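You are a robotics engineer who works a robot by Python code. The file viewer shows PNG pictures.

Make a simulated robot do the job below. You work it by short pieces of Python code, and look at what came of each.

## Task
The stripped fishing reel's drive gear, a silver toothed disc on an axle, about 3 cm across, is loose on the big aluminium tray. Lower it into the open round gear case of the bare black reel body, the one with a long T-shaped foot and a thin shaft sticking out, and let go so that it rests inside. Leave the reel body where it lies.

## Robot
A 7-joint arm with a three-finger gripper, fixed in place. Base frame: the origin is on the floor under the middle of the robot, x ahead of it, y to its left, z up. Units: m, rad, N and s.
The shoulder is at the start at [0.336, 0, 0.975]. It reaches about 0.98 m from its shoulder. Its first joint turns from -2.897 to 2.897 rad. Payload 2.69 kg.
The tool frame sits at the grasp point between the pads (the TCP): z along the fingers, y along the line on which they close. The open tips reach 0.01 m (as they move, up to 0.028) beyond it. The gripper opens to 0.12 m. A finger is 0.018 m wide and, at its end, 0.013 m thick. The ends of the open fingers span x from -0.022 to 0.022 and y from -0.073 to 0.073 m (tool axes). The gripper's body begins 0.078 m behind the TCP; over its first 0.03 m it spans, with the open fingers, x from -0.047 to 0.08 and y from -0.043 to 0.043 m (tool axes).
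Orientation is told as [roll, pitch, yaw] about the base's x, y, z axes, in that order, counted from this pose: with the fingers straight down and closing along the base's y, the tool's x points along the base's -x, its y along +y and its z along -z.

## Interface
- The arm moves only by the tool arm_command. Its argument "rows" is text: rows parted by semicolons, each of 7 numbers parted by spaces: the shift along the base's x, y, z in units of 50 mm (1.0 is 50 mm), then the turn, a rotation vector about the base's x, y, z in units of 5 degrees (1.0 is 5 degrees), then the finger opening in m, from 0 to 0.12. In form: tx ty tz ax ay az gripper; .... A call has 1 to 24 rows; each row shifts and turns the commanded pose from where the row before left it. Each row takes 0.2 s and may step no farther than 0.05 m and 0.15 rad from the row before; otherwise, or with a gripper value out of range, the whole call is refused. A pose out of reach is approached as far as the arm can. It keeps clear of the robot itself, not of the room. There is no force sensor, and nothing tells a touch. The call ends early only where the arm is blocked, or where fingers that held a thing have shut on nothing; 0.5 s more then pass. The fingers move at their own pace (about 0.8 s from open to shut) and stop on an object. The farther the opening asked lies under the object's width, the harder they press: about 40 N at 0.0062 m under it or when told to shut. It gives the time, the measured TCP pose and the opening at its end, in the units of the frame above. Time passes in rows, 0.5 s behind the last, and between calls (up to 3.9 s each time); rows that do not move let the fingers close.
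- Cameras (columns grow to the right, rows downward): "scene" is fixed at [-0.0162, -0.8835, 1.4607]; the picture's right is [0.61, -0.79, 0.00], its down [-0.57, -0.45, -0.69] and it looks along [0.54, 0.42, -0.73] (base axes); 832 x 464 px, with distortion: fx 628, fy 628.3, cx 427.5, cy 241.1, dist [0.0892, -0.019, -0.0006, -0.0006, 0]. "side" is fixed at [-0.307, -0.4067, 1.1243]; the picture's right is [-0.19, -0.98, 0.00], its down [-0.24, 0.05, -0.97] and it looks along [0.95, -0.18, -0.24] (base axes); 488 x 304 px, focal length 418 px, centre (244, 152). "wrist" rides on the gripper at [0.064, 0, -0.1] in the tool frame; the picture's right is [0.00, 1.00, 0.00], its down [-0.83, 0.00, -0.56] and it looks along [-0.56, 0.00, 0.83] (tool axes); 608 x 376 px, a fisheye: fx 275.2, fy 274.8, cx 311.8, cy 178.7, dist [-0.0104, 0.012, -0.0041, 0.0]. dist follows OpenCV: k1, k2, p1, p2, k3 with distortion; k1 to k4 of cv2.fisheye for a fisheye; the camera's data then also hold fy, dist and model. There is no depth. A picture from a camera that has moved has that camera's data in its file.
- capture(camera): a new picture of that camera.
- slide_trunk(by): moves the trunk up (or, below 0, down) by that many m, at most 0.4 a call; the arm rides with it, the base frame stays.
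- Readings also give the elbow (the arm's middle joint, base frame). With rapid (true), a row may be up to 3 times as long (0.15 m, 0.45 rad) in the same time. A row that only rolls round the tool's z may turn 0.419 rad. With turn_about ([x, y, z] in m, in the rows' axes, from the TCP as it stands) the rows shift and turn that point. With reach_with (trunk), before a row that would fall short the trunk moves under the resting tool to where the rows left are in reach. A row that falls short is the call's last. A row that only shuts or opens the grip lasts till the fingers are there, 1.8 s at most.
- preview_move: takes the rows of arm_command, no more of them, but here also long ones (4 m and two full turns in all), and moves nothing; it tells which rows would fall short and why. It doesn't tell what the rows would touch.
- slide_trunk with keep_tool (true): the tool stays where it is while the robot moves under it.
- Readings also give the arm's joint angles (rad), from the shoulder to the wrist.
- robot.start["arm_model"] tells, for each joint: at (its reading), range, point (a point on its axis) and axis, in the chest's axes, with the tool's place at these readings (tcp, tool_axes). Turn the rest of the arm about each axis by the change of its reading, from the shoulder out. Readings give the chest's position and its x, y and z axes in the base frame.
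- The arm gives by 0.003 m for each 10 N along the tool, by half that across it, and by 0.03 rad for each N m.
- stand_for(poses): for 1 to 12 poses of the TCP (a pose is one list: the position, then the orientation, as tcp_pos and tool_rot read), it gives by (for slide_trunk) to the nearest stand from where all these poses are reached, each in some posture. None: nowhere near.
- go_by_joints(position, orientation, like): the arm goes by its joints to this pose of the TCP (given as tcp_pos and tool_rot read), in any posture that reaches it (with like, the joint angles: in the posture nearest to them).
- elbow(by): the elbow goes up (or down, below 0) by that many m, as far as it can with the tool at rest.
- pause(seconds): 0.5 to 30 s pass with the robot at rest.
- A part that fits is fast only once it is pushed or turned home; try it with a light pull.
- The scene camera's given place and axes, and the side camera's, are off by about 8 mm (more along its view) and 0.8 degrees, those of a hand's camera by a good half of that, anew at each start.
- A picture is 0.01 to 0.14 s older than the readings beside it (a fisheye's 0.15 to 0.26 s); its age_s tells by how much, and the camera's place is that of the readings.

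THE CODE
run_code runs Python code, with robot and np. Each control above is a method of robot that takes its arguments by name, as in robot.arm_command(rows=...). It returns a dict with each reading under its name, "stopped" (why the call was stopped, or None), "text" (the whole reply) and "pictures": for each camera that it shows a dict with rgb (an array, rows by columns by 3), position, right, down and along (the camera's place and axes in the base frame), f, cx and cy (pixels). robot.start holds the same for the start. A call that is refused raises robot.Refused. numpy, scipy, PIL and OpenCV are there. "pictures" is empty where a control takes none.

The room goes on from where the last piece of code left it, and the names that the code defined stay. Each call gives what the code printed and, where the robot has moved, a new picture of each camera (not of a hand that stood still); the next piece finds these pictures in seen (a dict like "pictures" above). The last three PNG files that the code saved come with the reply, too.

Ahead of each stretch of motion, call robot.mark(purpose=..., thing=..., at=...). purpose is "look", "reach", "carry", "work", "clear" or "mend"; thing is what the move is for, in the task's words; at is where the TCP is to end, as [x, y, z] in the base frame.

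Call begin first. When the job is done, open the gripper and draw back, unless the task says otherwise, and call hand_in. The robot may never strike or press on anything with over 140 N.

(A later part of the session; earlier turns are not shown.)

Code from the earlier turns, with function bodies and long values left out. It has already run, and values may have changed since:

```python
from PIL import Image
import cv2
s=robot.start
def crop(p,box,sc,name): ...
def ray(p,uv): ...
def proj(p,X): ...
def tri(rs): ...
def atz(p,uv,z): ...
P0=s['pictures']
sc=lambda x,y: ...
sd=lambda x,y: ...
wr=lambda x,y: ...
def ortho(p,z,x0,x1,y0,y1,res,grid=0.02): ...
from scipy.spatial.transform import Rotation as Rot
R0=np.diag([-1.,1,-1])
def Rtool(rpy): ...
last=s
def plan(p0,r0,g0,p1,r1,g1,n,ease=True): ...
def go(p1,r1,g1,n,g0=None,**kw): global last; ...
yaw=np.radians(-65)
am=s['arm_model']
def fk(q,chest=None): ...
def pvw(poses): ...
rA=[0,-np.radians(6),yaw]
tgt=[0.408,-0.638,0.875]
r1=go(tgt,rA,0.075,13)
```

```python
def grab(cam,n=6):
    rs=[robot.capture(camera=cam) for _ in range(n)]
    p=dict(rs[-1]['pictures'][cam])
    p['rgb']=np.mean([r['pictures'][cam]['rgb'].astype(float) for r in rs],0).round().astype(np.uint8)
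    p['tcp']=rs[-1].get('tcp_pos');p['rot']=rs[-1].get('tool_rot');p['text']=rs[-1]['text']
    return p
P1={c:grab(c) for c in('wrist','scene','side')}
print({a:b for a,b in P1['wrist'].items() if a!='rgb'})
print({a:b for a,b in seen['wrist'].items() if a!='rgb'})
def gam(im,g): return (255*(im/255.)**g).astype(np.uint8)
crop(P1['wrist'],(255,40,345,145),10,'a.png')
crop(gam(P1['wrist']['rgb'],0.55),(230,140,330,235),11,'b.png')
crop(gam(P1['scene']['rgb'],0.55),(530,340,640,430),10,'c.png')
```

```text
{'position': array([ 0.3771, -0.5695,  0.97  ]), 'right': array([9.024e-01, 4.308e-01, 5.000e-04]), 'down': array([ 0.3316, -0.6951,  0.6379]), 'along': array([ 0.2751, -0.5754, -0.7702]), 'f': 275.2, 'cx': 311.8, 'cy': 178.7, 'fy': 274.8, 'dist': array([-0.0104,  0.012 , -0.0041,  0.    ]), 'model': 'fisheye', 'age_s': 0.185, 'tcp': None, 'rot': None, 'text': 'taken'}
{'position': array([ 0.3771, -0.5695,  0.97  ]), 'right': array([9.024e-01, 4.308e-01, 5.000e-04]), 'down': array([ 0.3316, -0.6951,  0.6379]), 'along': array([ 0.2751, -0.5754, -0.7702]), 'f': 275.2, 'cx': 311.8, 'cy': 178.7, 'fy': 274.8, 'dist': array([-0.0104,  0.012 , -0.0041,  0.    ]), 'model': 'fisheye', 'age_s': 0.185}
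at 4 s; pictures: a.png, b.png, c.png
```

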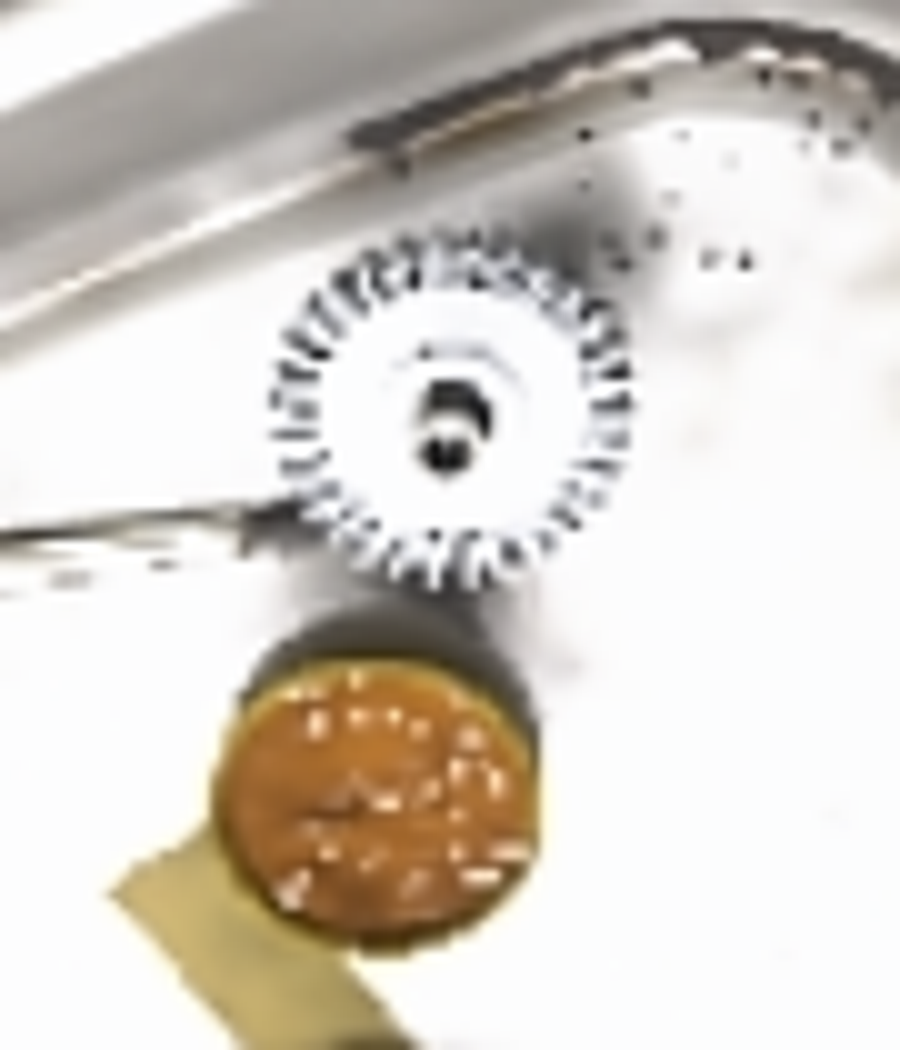

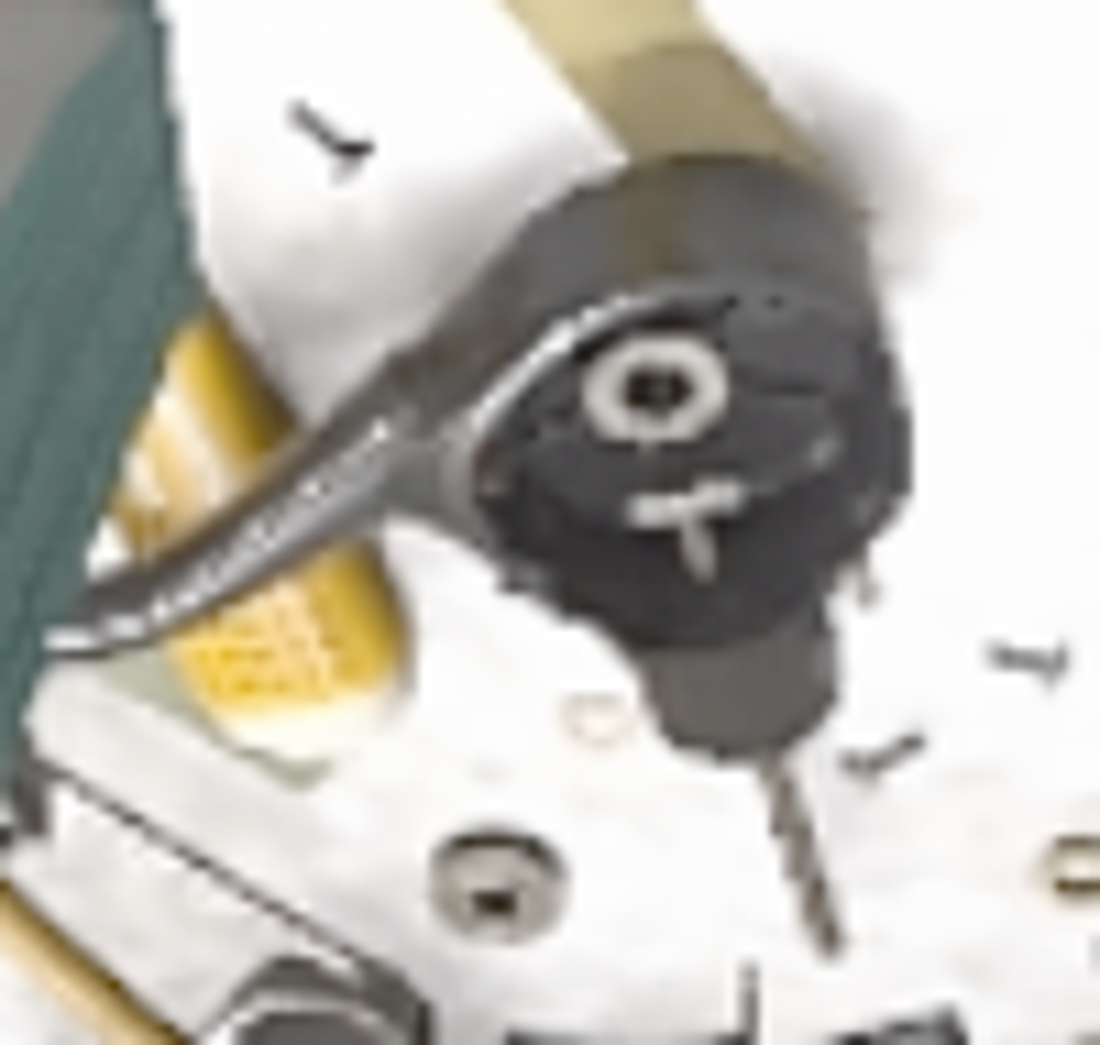

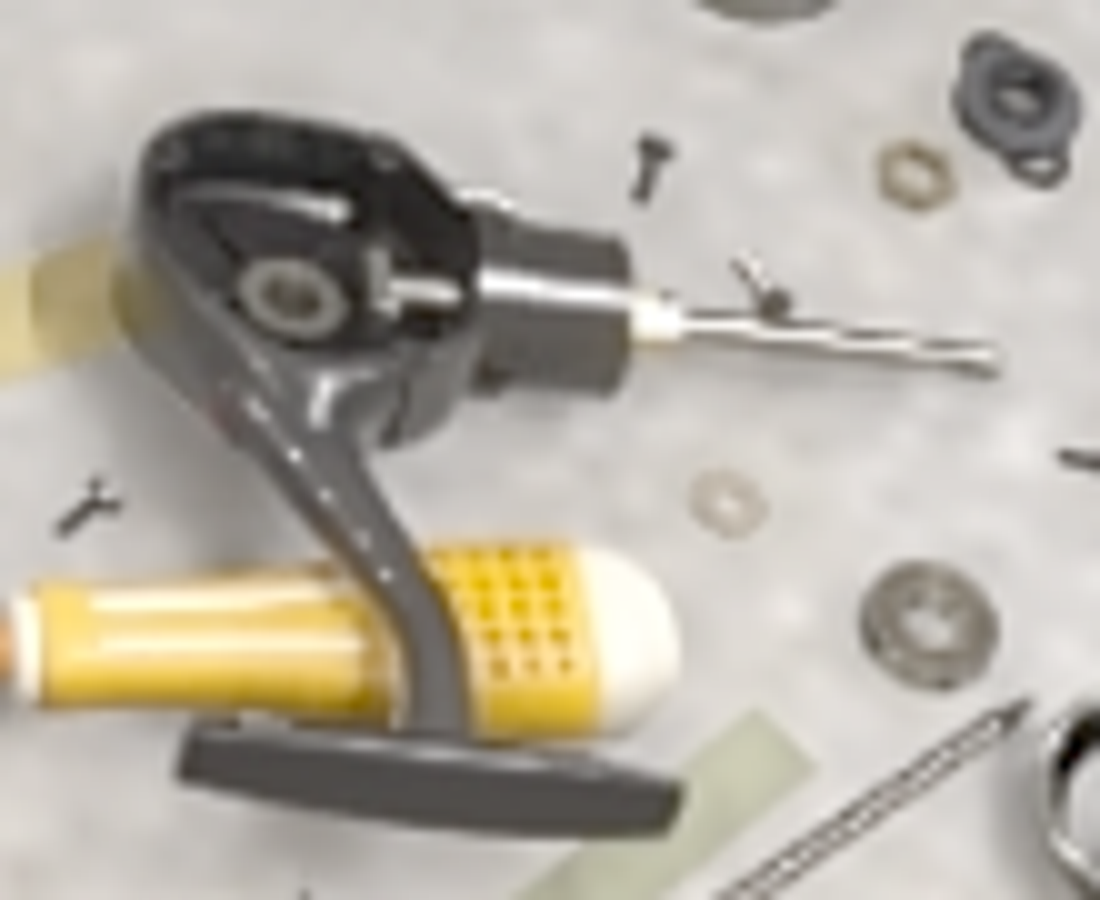

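```python
W0=P0['wrist'];W1=P1['wrist']
W0['tcp'],W0['rot']=s['tcp_pos'],s['tool_rot'];W1['tcp'],W1['rot']=r1['tcp_pos'],r1['tool_rot']
for W in (W0,W1):
    R=Rtool(W['rot']);print((R.T@(W['position']-W['tcp'])).round(4),(np.array([W['right'],W['down'],W['along']])@R).round(4))
def t2w(W,X): return np.array(W['tcp'])+np.atleast_2d(X)@Rtool(W['rot']).T
def show(p,box,sc,name,pts=None,g=1,tick=10,lines=None):
    im=np.array(Image.fromarray(gam(p['rgb'],g)).crop(box).resize((int((box[2]-box[0])*sc),int((box[3]-box[1])*sc)),Image.BICUBIC))
    f=lambda u:(int(round((u[0]+.5-box[0])*sc)),int(round((u[1]+.5-box[1])*sc)))
    if pts is not None:
        for u in pts: cv2.circle(im,f(u),2,(255,0,0),-1)
    if lines is not None:
        for L,col in lines: cv2.polylines(im,[np.array([f(u) for u in L],np.int32)],False,col,1,cv2.LINE_AA)
    if name: Image.fromarray(im).save(name)
    return im
tips=np.array([[.009,-.0601,.01],[-.009,-.0601,.01],[.022,.0601,.01],[.004,.0601,.01],[-.004,.0601,.01],[-.022,.0601,.01]])
u=proj(W0,t2w(W0,tips));print(u)
Image.fromarray(np.hstack([show(W0,(140,120,220,250),8,None,u,0.7),show(W0,(415,120,510,250),8,None,u,0.7)])).save('a.png')
show(W1,(150,60,420,310),5,'b.png',g=0.8)
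show(P1['scene'],(450,280,820,464),4,'c.png',g=0.9)
```

```text
[ 0.0629  0.0011 -0.1   ] [[ 6.600e-03  1.000e+00  8.000e-04]
 [-8.324e-01  5.900e-03 -5.541e-01]
 [-5.541e-01  3.100e-03  8.324e-01]]
[ 0.0647  0.001  -0.0995] [[ 0.0065  0.9999  0.0018]
 [-0.83    0.0065 -0.5578]
 [-0.5577  0.0021  0.83  ]]
[[183.618098   144.40668676]
 [191.29360094 175.8095323 ]
 [440.38239628 120.71902231]
 [432.67607645 154.88034503]
 [429.1680167  168.85293403]
 [421.32800569 197.47920859]]
at 4 s; pictures: a.png, b.png, c.png
```

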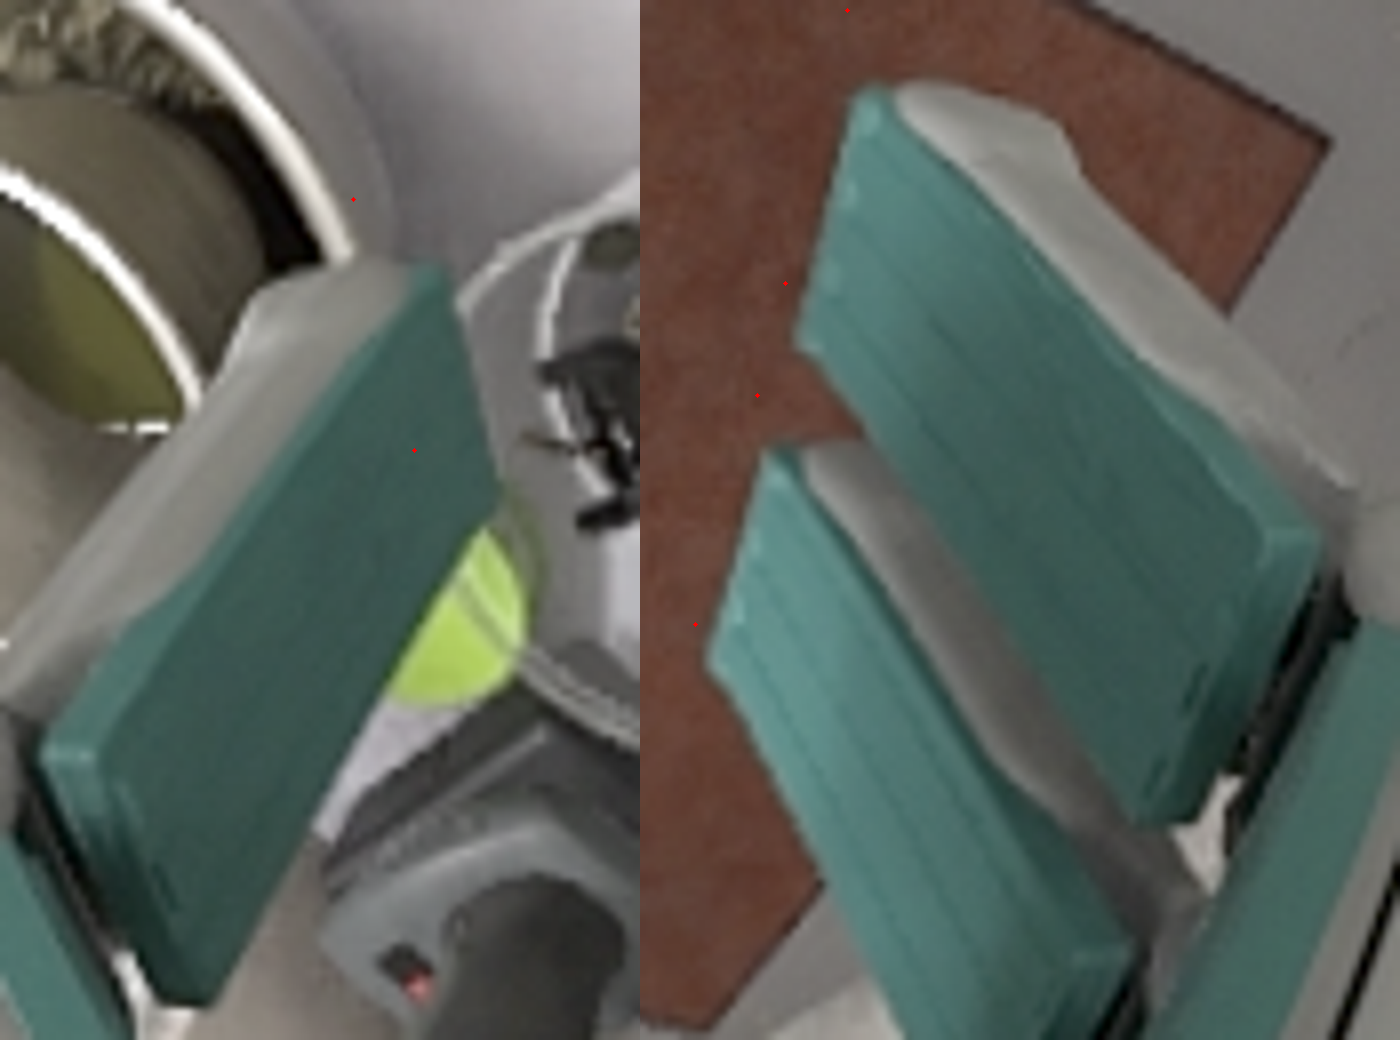

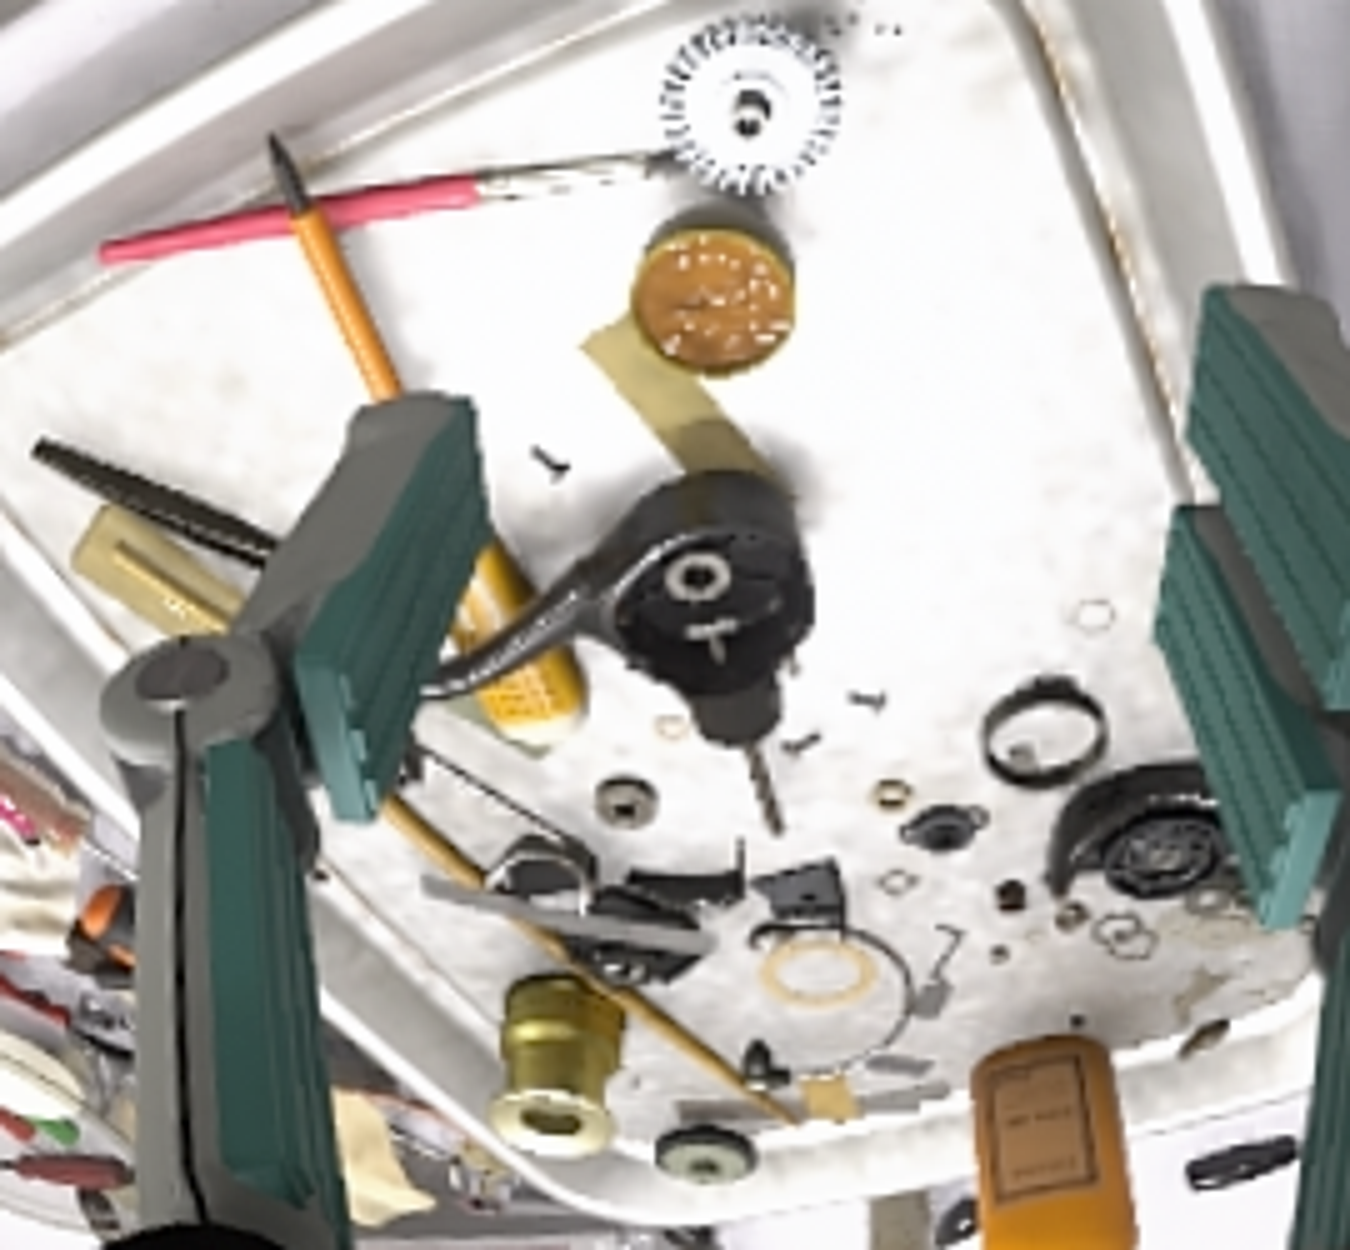

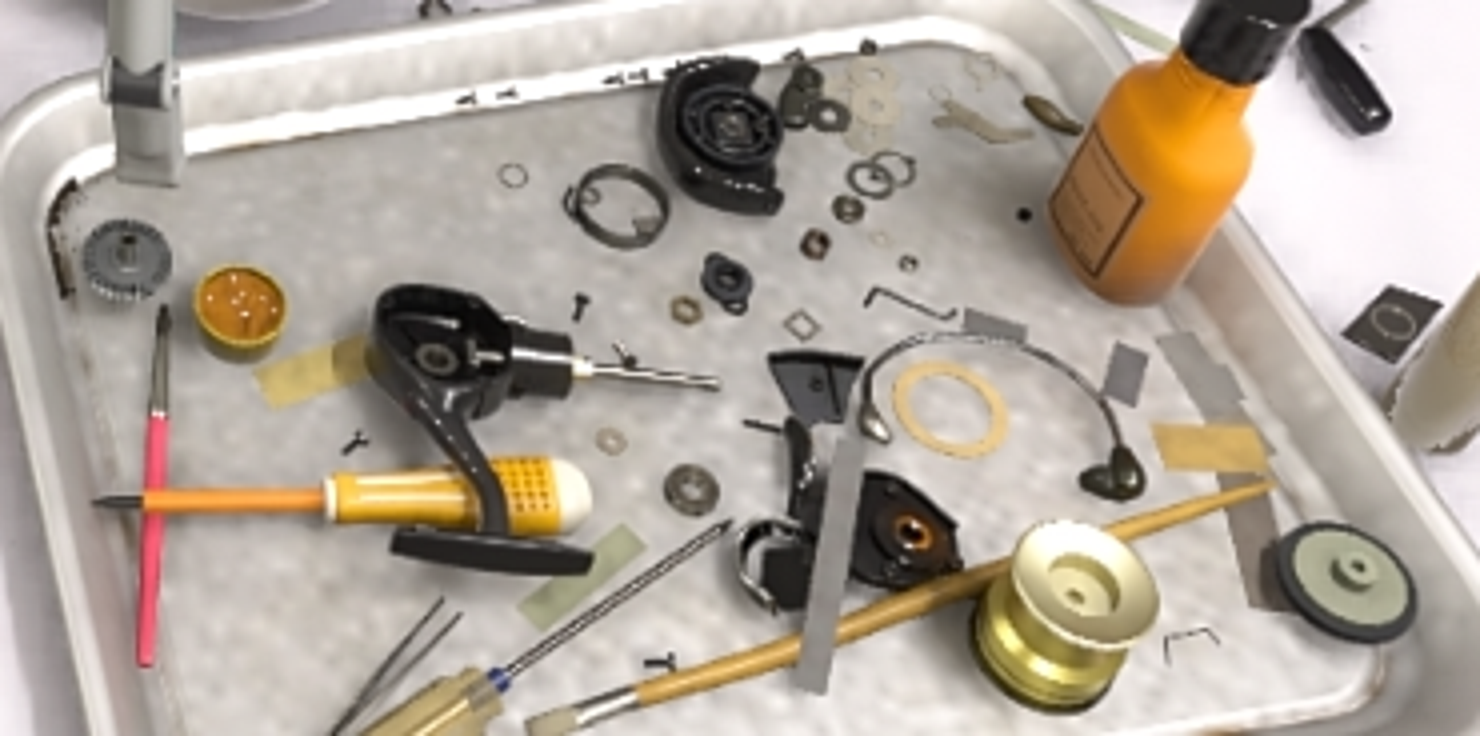

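```python
from scipy.optimize import least_squares
def C(x0,y0,k): return lambda x,y:(x0+x/k-.5,y0+y/k-.5)
obs={} # name -> {view:uv}
def add(view,f,d):
    for k,v in d.items(): obs.setdefault(k,{})[view]=f(*v)
add('scene',C(450,280,4),dict(screwtip=(93,502),pinkend=(146,665),pinkfer=(158,414),orangeend=(144,501),thinring=(513,175),square=(801,325),tanring=(950,409),dot=(1024,215),wheel=(1357,567),spool=(1087,583),rotor=(731,125),nut2=(815,242),smallnut=(908,262),tapeA=(270,408),bushing=(727,277)))
add('scene',C(530,340,10),dict(bore=(293,297),washer=(728,503),lbear=(930,618),shafttip=(997,360),screw1=(88,510),screw2=(650,165),nut=(917,171),T=(385,285)))
add('scene',C(460,325,16),dict(geartop=(352,238),geardisc=(350,312),grease=(803,500)))
add('w1',C(150,60,5),dict(screwtip=(272,134),pinkend=(100,254),pinkfer=(477,188),orangeend=(303,212),thinring=(1092,614),square=(897,881),tanring=(818,972),dot=(1078,1021),wheel=(705,1167),spool=(551,1124),rotor=(1162,860),nut2=(1011,897),smallnut=(1000,955),bushing=(945,833),nut=(891,797)))
add('w1',C(230,140,11),dict(bore=(655,388),washer=(597,718),lbear=(498,895),shafttip=(830,950),screw1=(335,138),screw2=(1033,660),T=(687,503)))
add('w1',C(255,40,10),dict(geartop=(448,452),geardisc=(455,410),grease=(376,806),tapeA=(110,890)))
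add('side',sd,dict(geartop=(240,352),geardisc=(238,378),grease=(342,360),shafttip=(620,271),spool=(935,178),tanring=(716,228),dot=(600,149),pinkfer=(385,459),thinring=(351,261),screw1=(508,400)))
add('w0',wr,dict(geartop=(512,349),geardisc=(535,338),grease=(452,395),shafttip=(279,681),screwtip=(412,108),spool=(40,708),pinkend=(331,45),pinkfer=(447,233),tanring=(235,797),screw1=(360,374),screw2=(365,661),nut=(335,726),lbear=(236,576),orangeend=(394,148)))
views={'scene':P1['scene'],'side':P1['side'],'w0':W0,'w1':W1}
a_=np.arctan2(0.556,0.8312)
Rct=np.array([[0,1,0],[-np.cos(a_),0,-np.sin(a_)],[-np.sin(a_),0,np.cos(a_)]]);pct=np.array([0.064,0,-0.1])
def toolpose(W):
    R=np.array([W['right'],W['down'],W['along']]).T@Rct
    return np.array(W['position'])-R@pct,R
def corr(p,e):
    q=dict(p);R=np.array([p['right'],p['down'],p['along']],float).T
    q['position']=np.array(p['position'])+R@e[:3]
    R2=R@Rot.from_rotvec(e[3:]).as_matrix()
    q['right'],q['down'],q['along']=R2.T
    return q
fl,fr=C(140,120,8),C(415-80,120,8)
fobs=[('w0',tips[i],uv) for i,uv in enumerate([fl(443,264),fl(502,498),fr(858,88),fr(795,343),fr(766,447),fr(704,662)])]
floorpts=['thinring','square','tanring','tapeA','washer']
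def BA(verbose=True):
    global E,X3,CV,zf
    names=[k for k in obs if len(obs[k])>1]
    wv=[v for v in views if v[0]=='w']
    X0=np.array([tri([ray(views[v],uv) for v,uv in obs[k].items()])[0] for k in names])
    n0=19+6*len(wv)
    def cams(x):
        cv={'scene':corr(views['scene'],x[0:6]),'side':corr(views['side'],x[6:12])}
        for i,v in enumerate(wv): cv[v]=corr(views[v],x[12:18]+x[19+6*i:25+6*i])
        return cv
    def res(x,det=False):
        cv=cams(x);X=x[n0:].reshape(-1,3);r=[];D={}
        for v in cv:
            idx=[i for i,k in enumerate(names) if v in obs[k]]
            if not idx: continue
            d=proj(cv[v],X[idx])-np.array([obs[names[i]][v] for i in idx])
            r+=list(d.ravel()/0.35)
            for i,dd in zip(idx,d): D[(names[i],v)]=dd
        for j,(v,Xt,uv) in enumerate(fobs):
            t,R=toolpose(views[v]);d=proj(corr(views[v],x[12:18]),t+R@Xt)[0]-uv
            r+=list(d/0.8);D[('f%d'%j,v)]=d
        sg=np.array([.005,.005,.01,.008,.008,.008])
        r+=list(x[0:6]/sg)+list(x[6:12]/sg)+list(x[12:18]/(sg*.6))
        for i in range(len(wv)): r+=list(x[19+6*i:25+6*i]/np.array([.0004]*3+[.0015]*3))
        r+=[(X[names.index(k)][2]-x[18])/0.0006 for k in floorpts if k in names]
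        return D if det else np.array(r)
    x0=np.r_[np.zeros(18),0.735,np.zeros(n0-19),X0.ravel()]
    o=least_squares(res,x0,loss='soft_l1',f_scale=2,x_scale=0.001)
    cov=np.linalg.inv(o.jac.T@o.jac);sd_=np.sqrt(np.diag(cov))
    E=o.x[:18].reshape(3,6);X3=dict(zip(names,o.x[n0:].reshape(-1,3)));CV=cams(o.x);zf=o.x[18]
    print('cost',o.cost);print(E.round(4));print(sd_[:18].reshape(3,6).round(4));print('floor',zf.round(4),sd_[18].round(4));print(o.x[19:n0].reshape(-1,6).round(4))
    if verbose:
        for i,k in enumerate(names): print(k,X3[k].round(4),sd_[n0+3*i:n0+3*i+3].round(4))
    print({k:v.round(1).tolist() for k,v in res(o.x,True).items() if np.linalg.norm(v)>0.7})
BA()
```

```text
cost 34.161682428392496
[[-0.0016 -0.0019  0.0122 -0.0018 -0.0132  0.0054]
 [ 0.0043 -0.0003 -0.0052 -0.0055  0.0003 -0.0067]
 [-0.0014 -0.0029 -0.0058 -0.0016 -0.0041 -0.0032]]
[[0.0038 0.0032 0.0042 0.0038 0.0047 0.0029]
 [0.003  0.0033 0.0051 0.0038 0.0037 0.0043]
 [0.0005 0.0004 0.0004 0.003  0.0026 0.0018]]
floor 0.7426 0.0015
[[-0.      0.     -0.0001  0.0002 -0.001  -0.0001]
 [ 0.0001 -0.0001  0.0001 -0.0003  0.0006  0.0005]]
screwtip [ 0.3207 -0.6761  0.7527] [0.0007 0.001  0.0014]
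pinkend [ 0.2903 -0.7165  0.7464] [0.0008 0.0011 0.0014]
pinkfer [ 0.3591 -0.6737  0.7485] [0.0007 0.001  0.0014]
orangeend [ 0.3302 -0.6883  0.7526] [0.0007 0.001  0.0014]
thinring [ 0.5138 -0.7157  0.7424] [0.0011 0.0012 0.0016]
square [ 0.5181 -0.8171  0.7427] [0.0012 0.0017 0.0016]
tanring [ 0.5182 -0.8657  0.7424] [0.0012 0.0019 0.0016]
dot [ 0.6027 -0.8561  0.7434] [0.0017 0.002  0.0018]
wheel [ 0.5286 -0.9758  0.7565] [0.0015 0.0025 0.0019]
spool [ 0.4573 -0.9168  0.7845] [0.0011 0.0021 0.0015]
rotor [ 0.5668 -0.7666  0.7572] [0.0014 0.0015 0.0016]
nut2 [ 0.548  -0.8074  0.7458] [0.0013 0.0017 0.0017]
smallnut [ 0.5608 -0.834   0.7441] [0.0014 0.0018 0.0017]
tapeA [ 0.3873 -0.6996  0.7428] [0.0007 0.0011 0.0015]
bushing [ 0.5179 -0.7909  0.7461] [0.0012 0.0016 0.0016]
bore [ 0.4275 -0.734   0.7545] [0.0008 0.0012 0.0015]
washer [ 0.4424 -0.7888  0.7424] [0.0009 0.0015 0.0015]
lbear [ 0.4409 -0.8159  0.7467] [0.0009 0.0016 0.0015]
shafttip [ 0.4784 -0.8067  0.7476] [0.001  0.0016 0.0015]
screw1 [ 0.3914 -0.7271  0.7448] [0.0008 0.0012 0.0014]
screw2 [ 0.4795 -0.7585  0.7448] [0.001  0.0014 0.0015]
nut [ 0.4995 -0.7859  0.7449] [0.0011 0.0015 0.0016]
T [ 0.4345 -0.743   0.7577] [0.0008 0.0013 0.0015]
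geartop [ 0.3961 -0.6364  0.7688] [0.0006 0.0008 0.0013]
geardisc [ 0.3961 -0.6364  0.7588] [0.0006 0.0008 0.0014]
grease [ 0.4053 -0.6744  0.7566] [0.0007 0.001  0.0014]
{('tapeA', 'scene'): [0.7, -0.1], ('pinkfer', 'side'): [0.4, -1.0], ('f1', 'w0'): [-0.0, 0.7]}
at 4 s; pictures: none, as the robot has not moved
```

```python
fs=C(530,340,10);fw=C(230,140,11)
for a,b in [((172,157),(770,302)),((385,160),(865,505)),((325,365),(490,487)),((460,293),(705,578)),((378,255),(742,493)),((388,312),(630,512))]:
    X,e=tri([ray(CV['scene'],fs(*a)),ray(CV['w1'],fw(*b))]);print(X.round(4),np.round(e,4))
show(CV['w0'],(30,45,95,120),14,'a.png',g=0.5)
show(CV['side'],(312,217,380,250),20,'b.png',g=0.45)
show(CV['side'],(276,230,320,258),26,'c.png',g=0.9,pts=proj(CV['side'],[[0.3961,-0.6364,z] for z in (0.7426,0.75,0.755,0.76,0.765,0.77)]))
```

```text
[ 0.4304 -0.7136  0.7637] [0.0001 0.0001]
[ 0.4491 -0.7342  0.7599] [0.0001 0.0001]
[ 0.4157 -0.7439  0.764 ] [0.0001 0.0001]
[ 0.4395 -0.7509  0.7577] [0.0005 0.0005]
[ 0.4386 -0.74    0.7569] [0.0005 0.0005]
[ 0.43   -0.7453  0.7591] [0.0001 0.0001]
at 4 s; pictures: a.png, b.png, c.png
```

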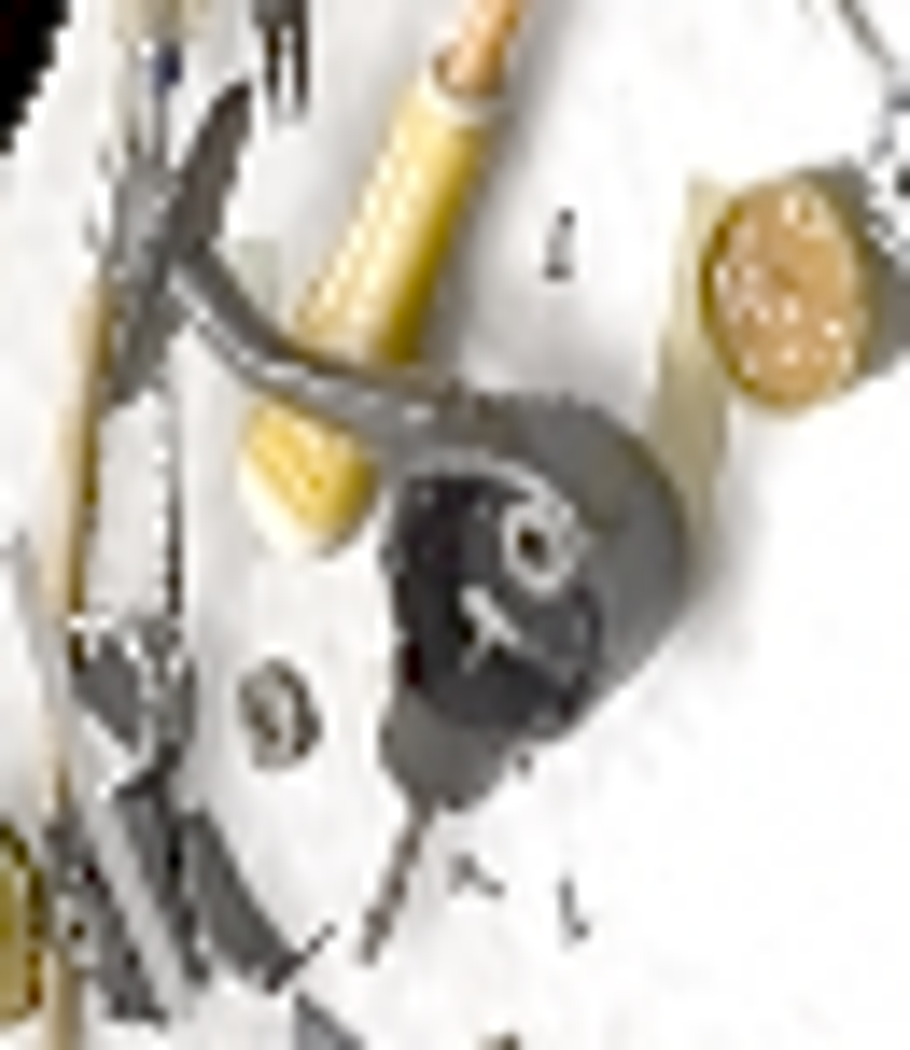

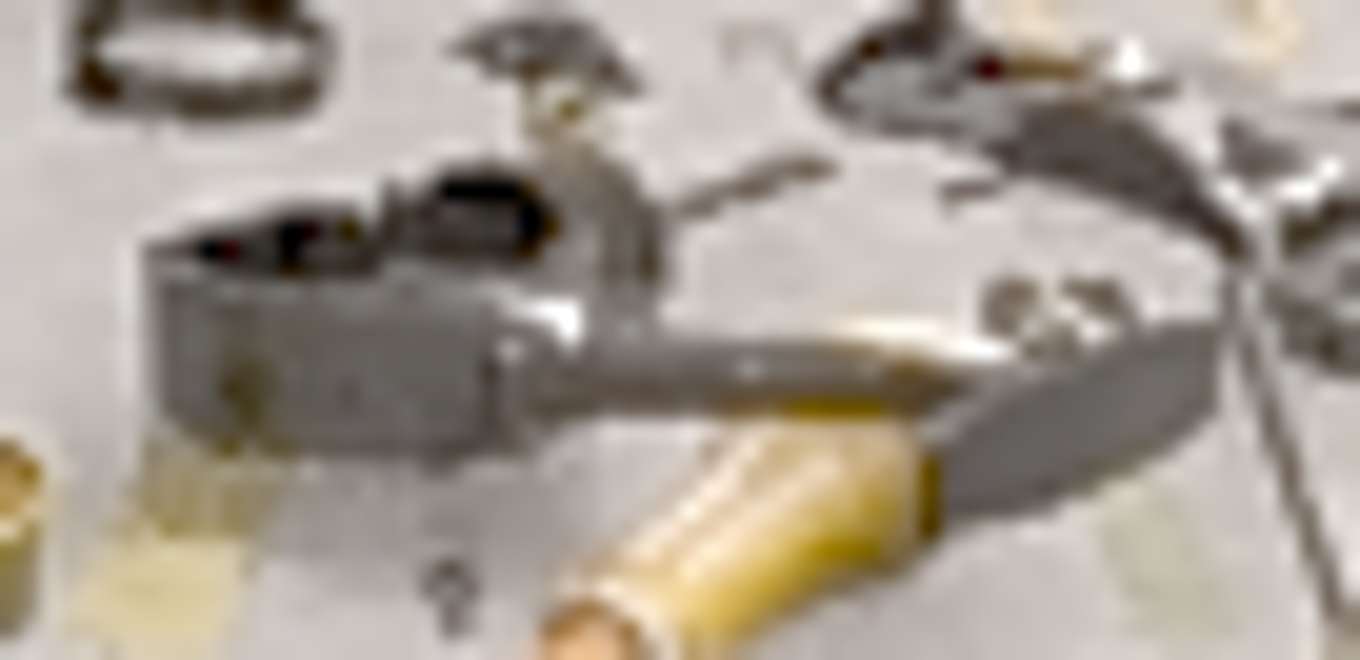

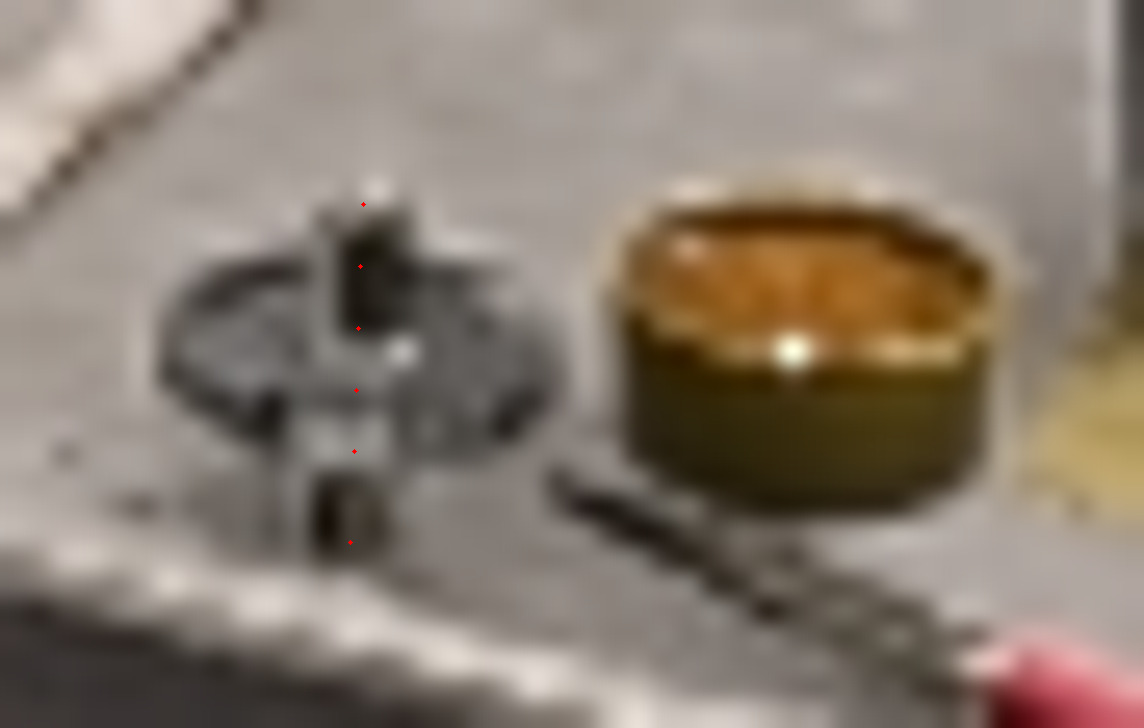

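```python
nb=np.array([0.138,-0.057,0.989]);nb/=np.linalg.norm(nb)
def plane_view(p,c,n,half=0.04,res=0.000125,g=0.5,circles=(0.015,),ex=(1,0,0)):
    ex=np.array(ex,float);ex=ex-n*(ex@n);ex/=np.linalg.norm(ex);ey=np.cross(n,ex)
    t=np.arange(half,-half,-res);A,B=np.meshgrid(t,t,indexing='ij')
    X=c+A[...,None]*ex+B[...,None]*ey
    u=proj(p,X.reshape(-1,3)).reshape(A.shape+(2,)).astype(np.float32)
    im=cv2.remap(gam(p['rgb'],g),u[...,0],u[...,1],cv2.INTER_CUBIC)
    m=int(round(half/res))
    for r in circles: cv2.circle(im,(m,m),int(round(r/res)),(255,0,0),1,cv2.LINE_AA)
    k=int(half/0.005)
    for i in range(-k,k+1):
        for j in range(-k,k+1): cv2.circle(im,(m+int(round(i*.005/res)),m+int(round(j*.005/res))),2 if i==j==0 else 1,(0,255,0),-1)
    return im
B=X3['bore']
rowsI=[np.hstack([plane_view(CV[v],B+h*nb,nb,half=0.035,circles=cs) for v in('scene','w1','w0')]) for h,cs in((0.009,(0.015,)),(0,(0.0035,0.0065)))]
Image.fromarray(np.vstack(rowsI)).save('a.png')
G=X3['geardisc'];ez=np.array([0,0,1.])
Image.fromarray(np.hstack([plane_view(CV[v],G,ez,half=0.05,res=0.00018,g=1.2,circles=(0.0035,0.015)) for v in('scene','w1','w0')])).save('b.png')
```

```text
at 4 s; pictures: a.png, b.png
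```

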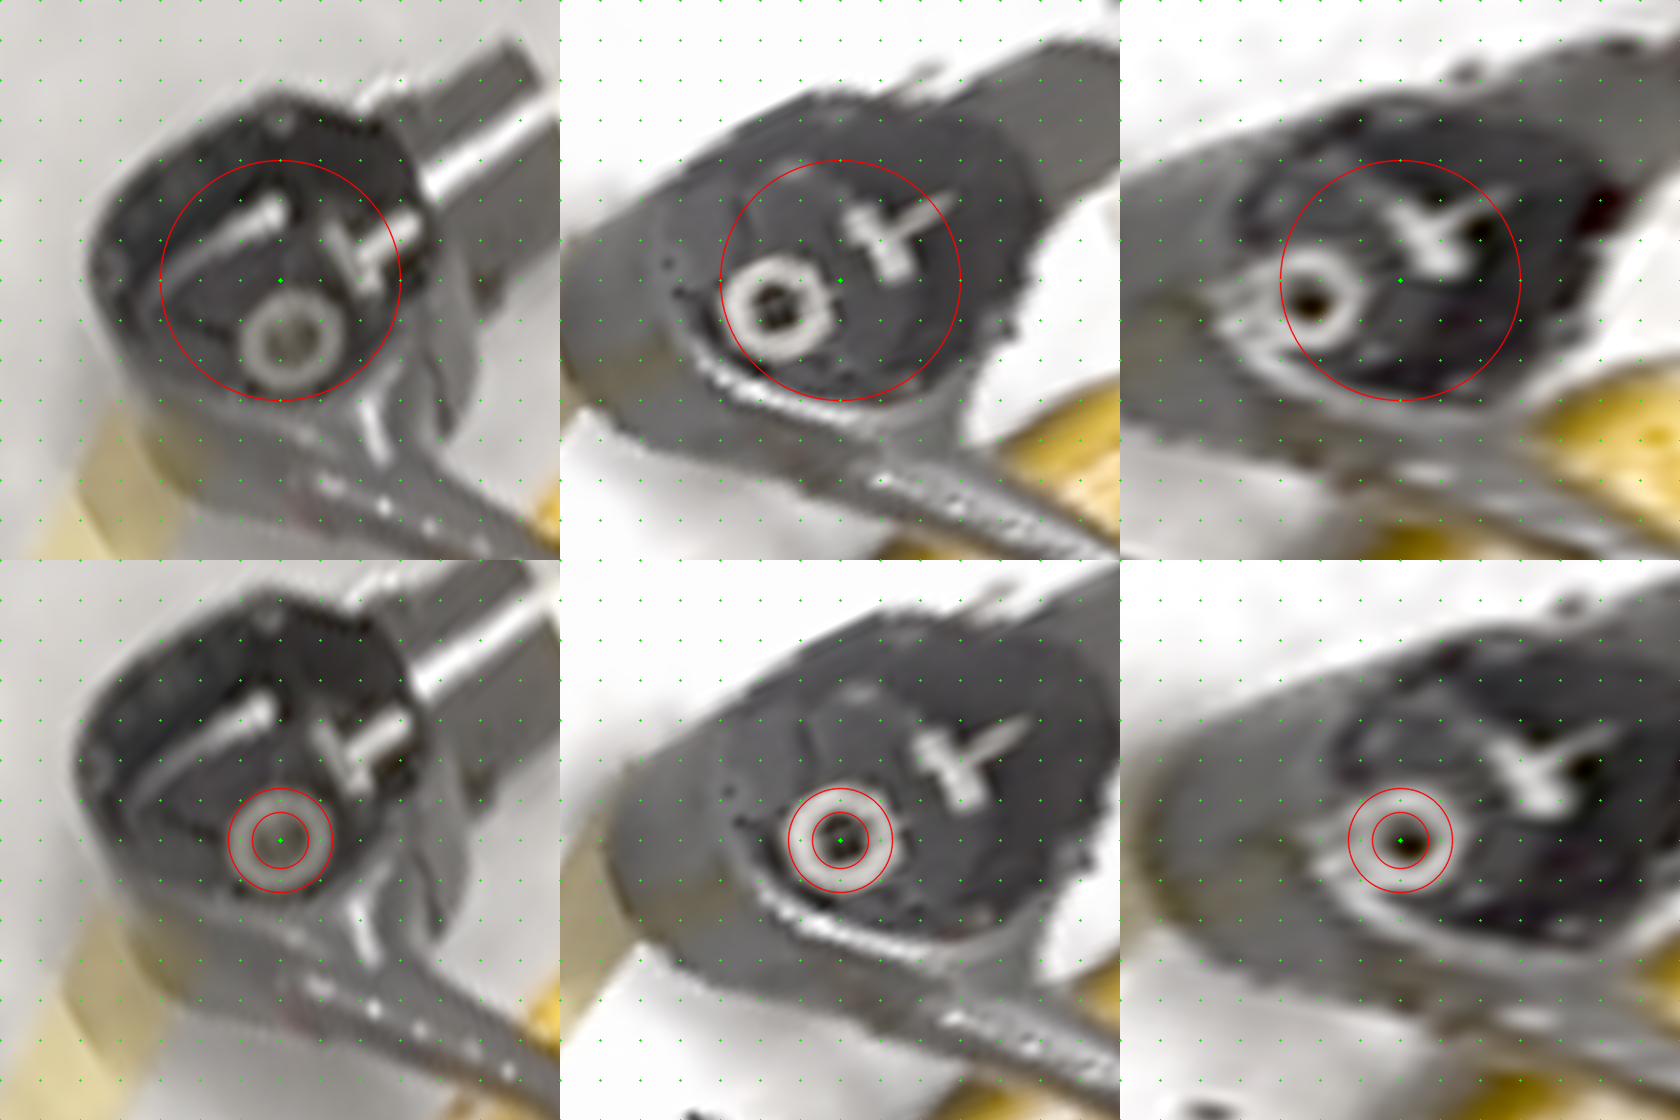

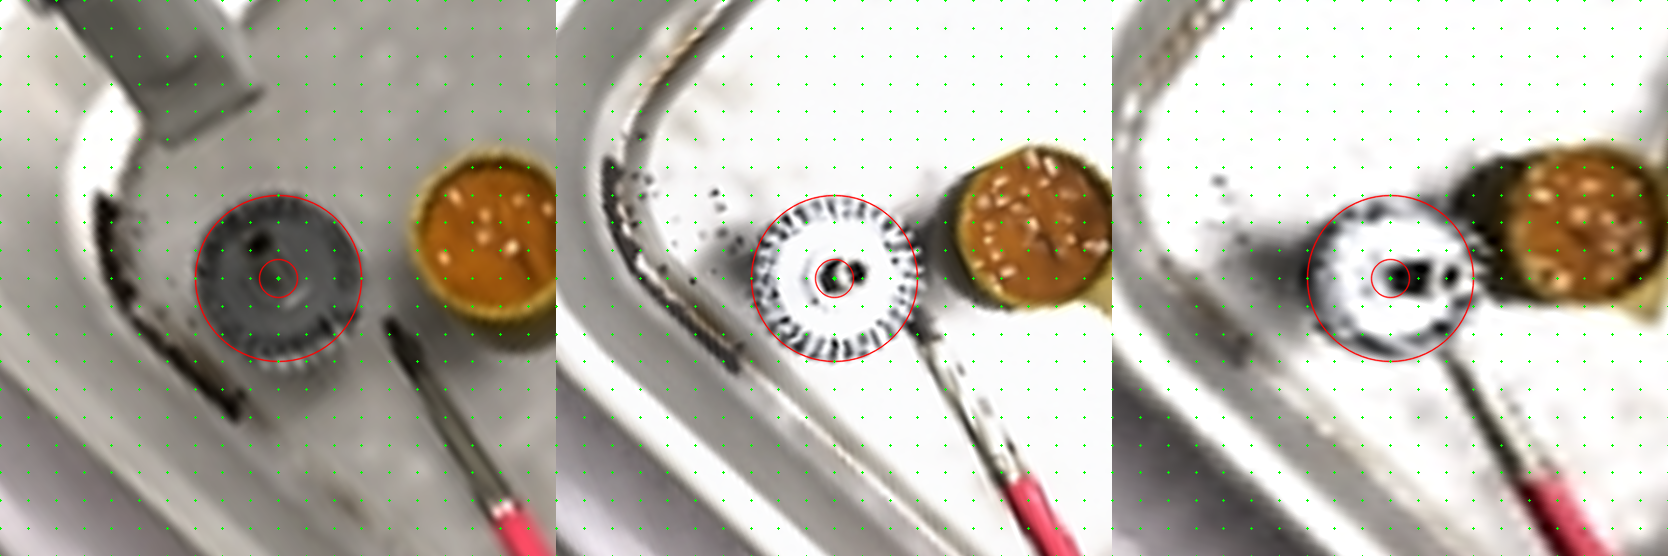

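```python
def rpy_of(R): return Rot.from_matrix(R@R0.T).as_euler('xyz')
for W,r in ((W0,s),(W1,r1)):
    t,R=toolpose(W);p,Rf,_=fk(r['joint angles']);Ac=np.array(r['chest axes']).T
    print('cam',t.round(4),rpy_of(R).round(4),'read',r['tcp_pos'],r['tool_rot'],'fk',(Ac@p+r['chest position']).round(4),rpy_of(Ac@Rf).round(4))
print('cmd delta',np.array(tgt)-s['tcp_pos'],'cam delta',toolpose(W1)[0]-toolpose(W0)[0])
def tipz(o,L=0.054,o0=0.04): return 0.028-L+np.sqrt(L*L-((o-o0)/2)**2)
def tipsat(o,z=None):
    z=tipz(o) if z is None else z
    return np.array([[.009,-o/2,z],[-.009,-o/2,z],[.022,o/2,z],[.004,o/2,z],[-.004,o/2,z],[-.022,o/2,z]])
t,R=toolpose(W1);u=proj(corr(W1,E[2]),t+tipsat(0.0746)@R.T)
print(tipz(0.12),tipz(0.0746))
Image.fromarray(np.hstack([show(W1,(190,105,270,235),8,None,u,0.7),show(W1,(365,105,450,235),8,None,u,0.7)])).save('a.png')
Xw=t+tipsat(0.0746)@R.T
show(CV['side'],(250,130,330,215),10,'b.png',proj(CV['side'],Xw),0.8)
show(CV['scene'],(460,230,540,335),9,'c.png',proj(CV['scene'],Xw),0.8)
```

```text
cam [ 0.4527 -0.3026  1.0121] [0.0002 0.0002 0.0046] read [0.4518, -0.304, 1.0122] [0.001, -0.002, -0.002] fk [ 0.4534 -0.3023  1.0144] [0.0018 0.0009 0.0014]
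cam [ 0.409  -0.6361  0.877 ] [ 5.0000e-04 -1.0210e-01 -1.1254e+00] read [0.408, -0.6371, 0.8775] [0.003, -0.1, -1.132] fk [ 0.408  -0.6378  0.8776] [ 0.0028 -0.1022 -1.1321]
cmd delta [-0.0438 -0.334  -0.1372] cam delta [-0.04371886 -0.33355431 -0.13504459]
0.010276714294434112 0.02515378773854386
at 4 s; pictures: a.png, b.png, c.png
```

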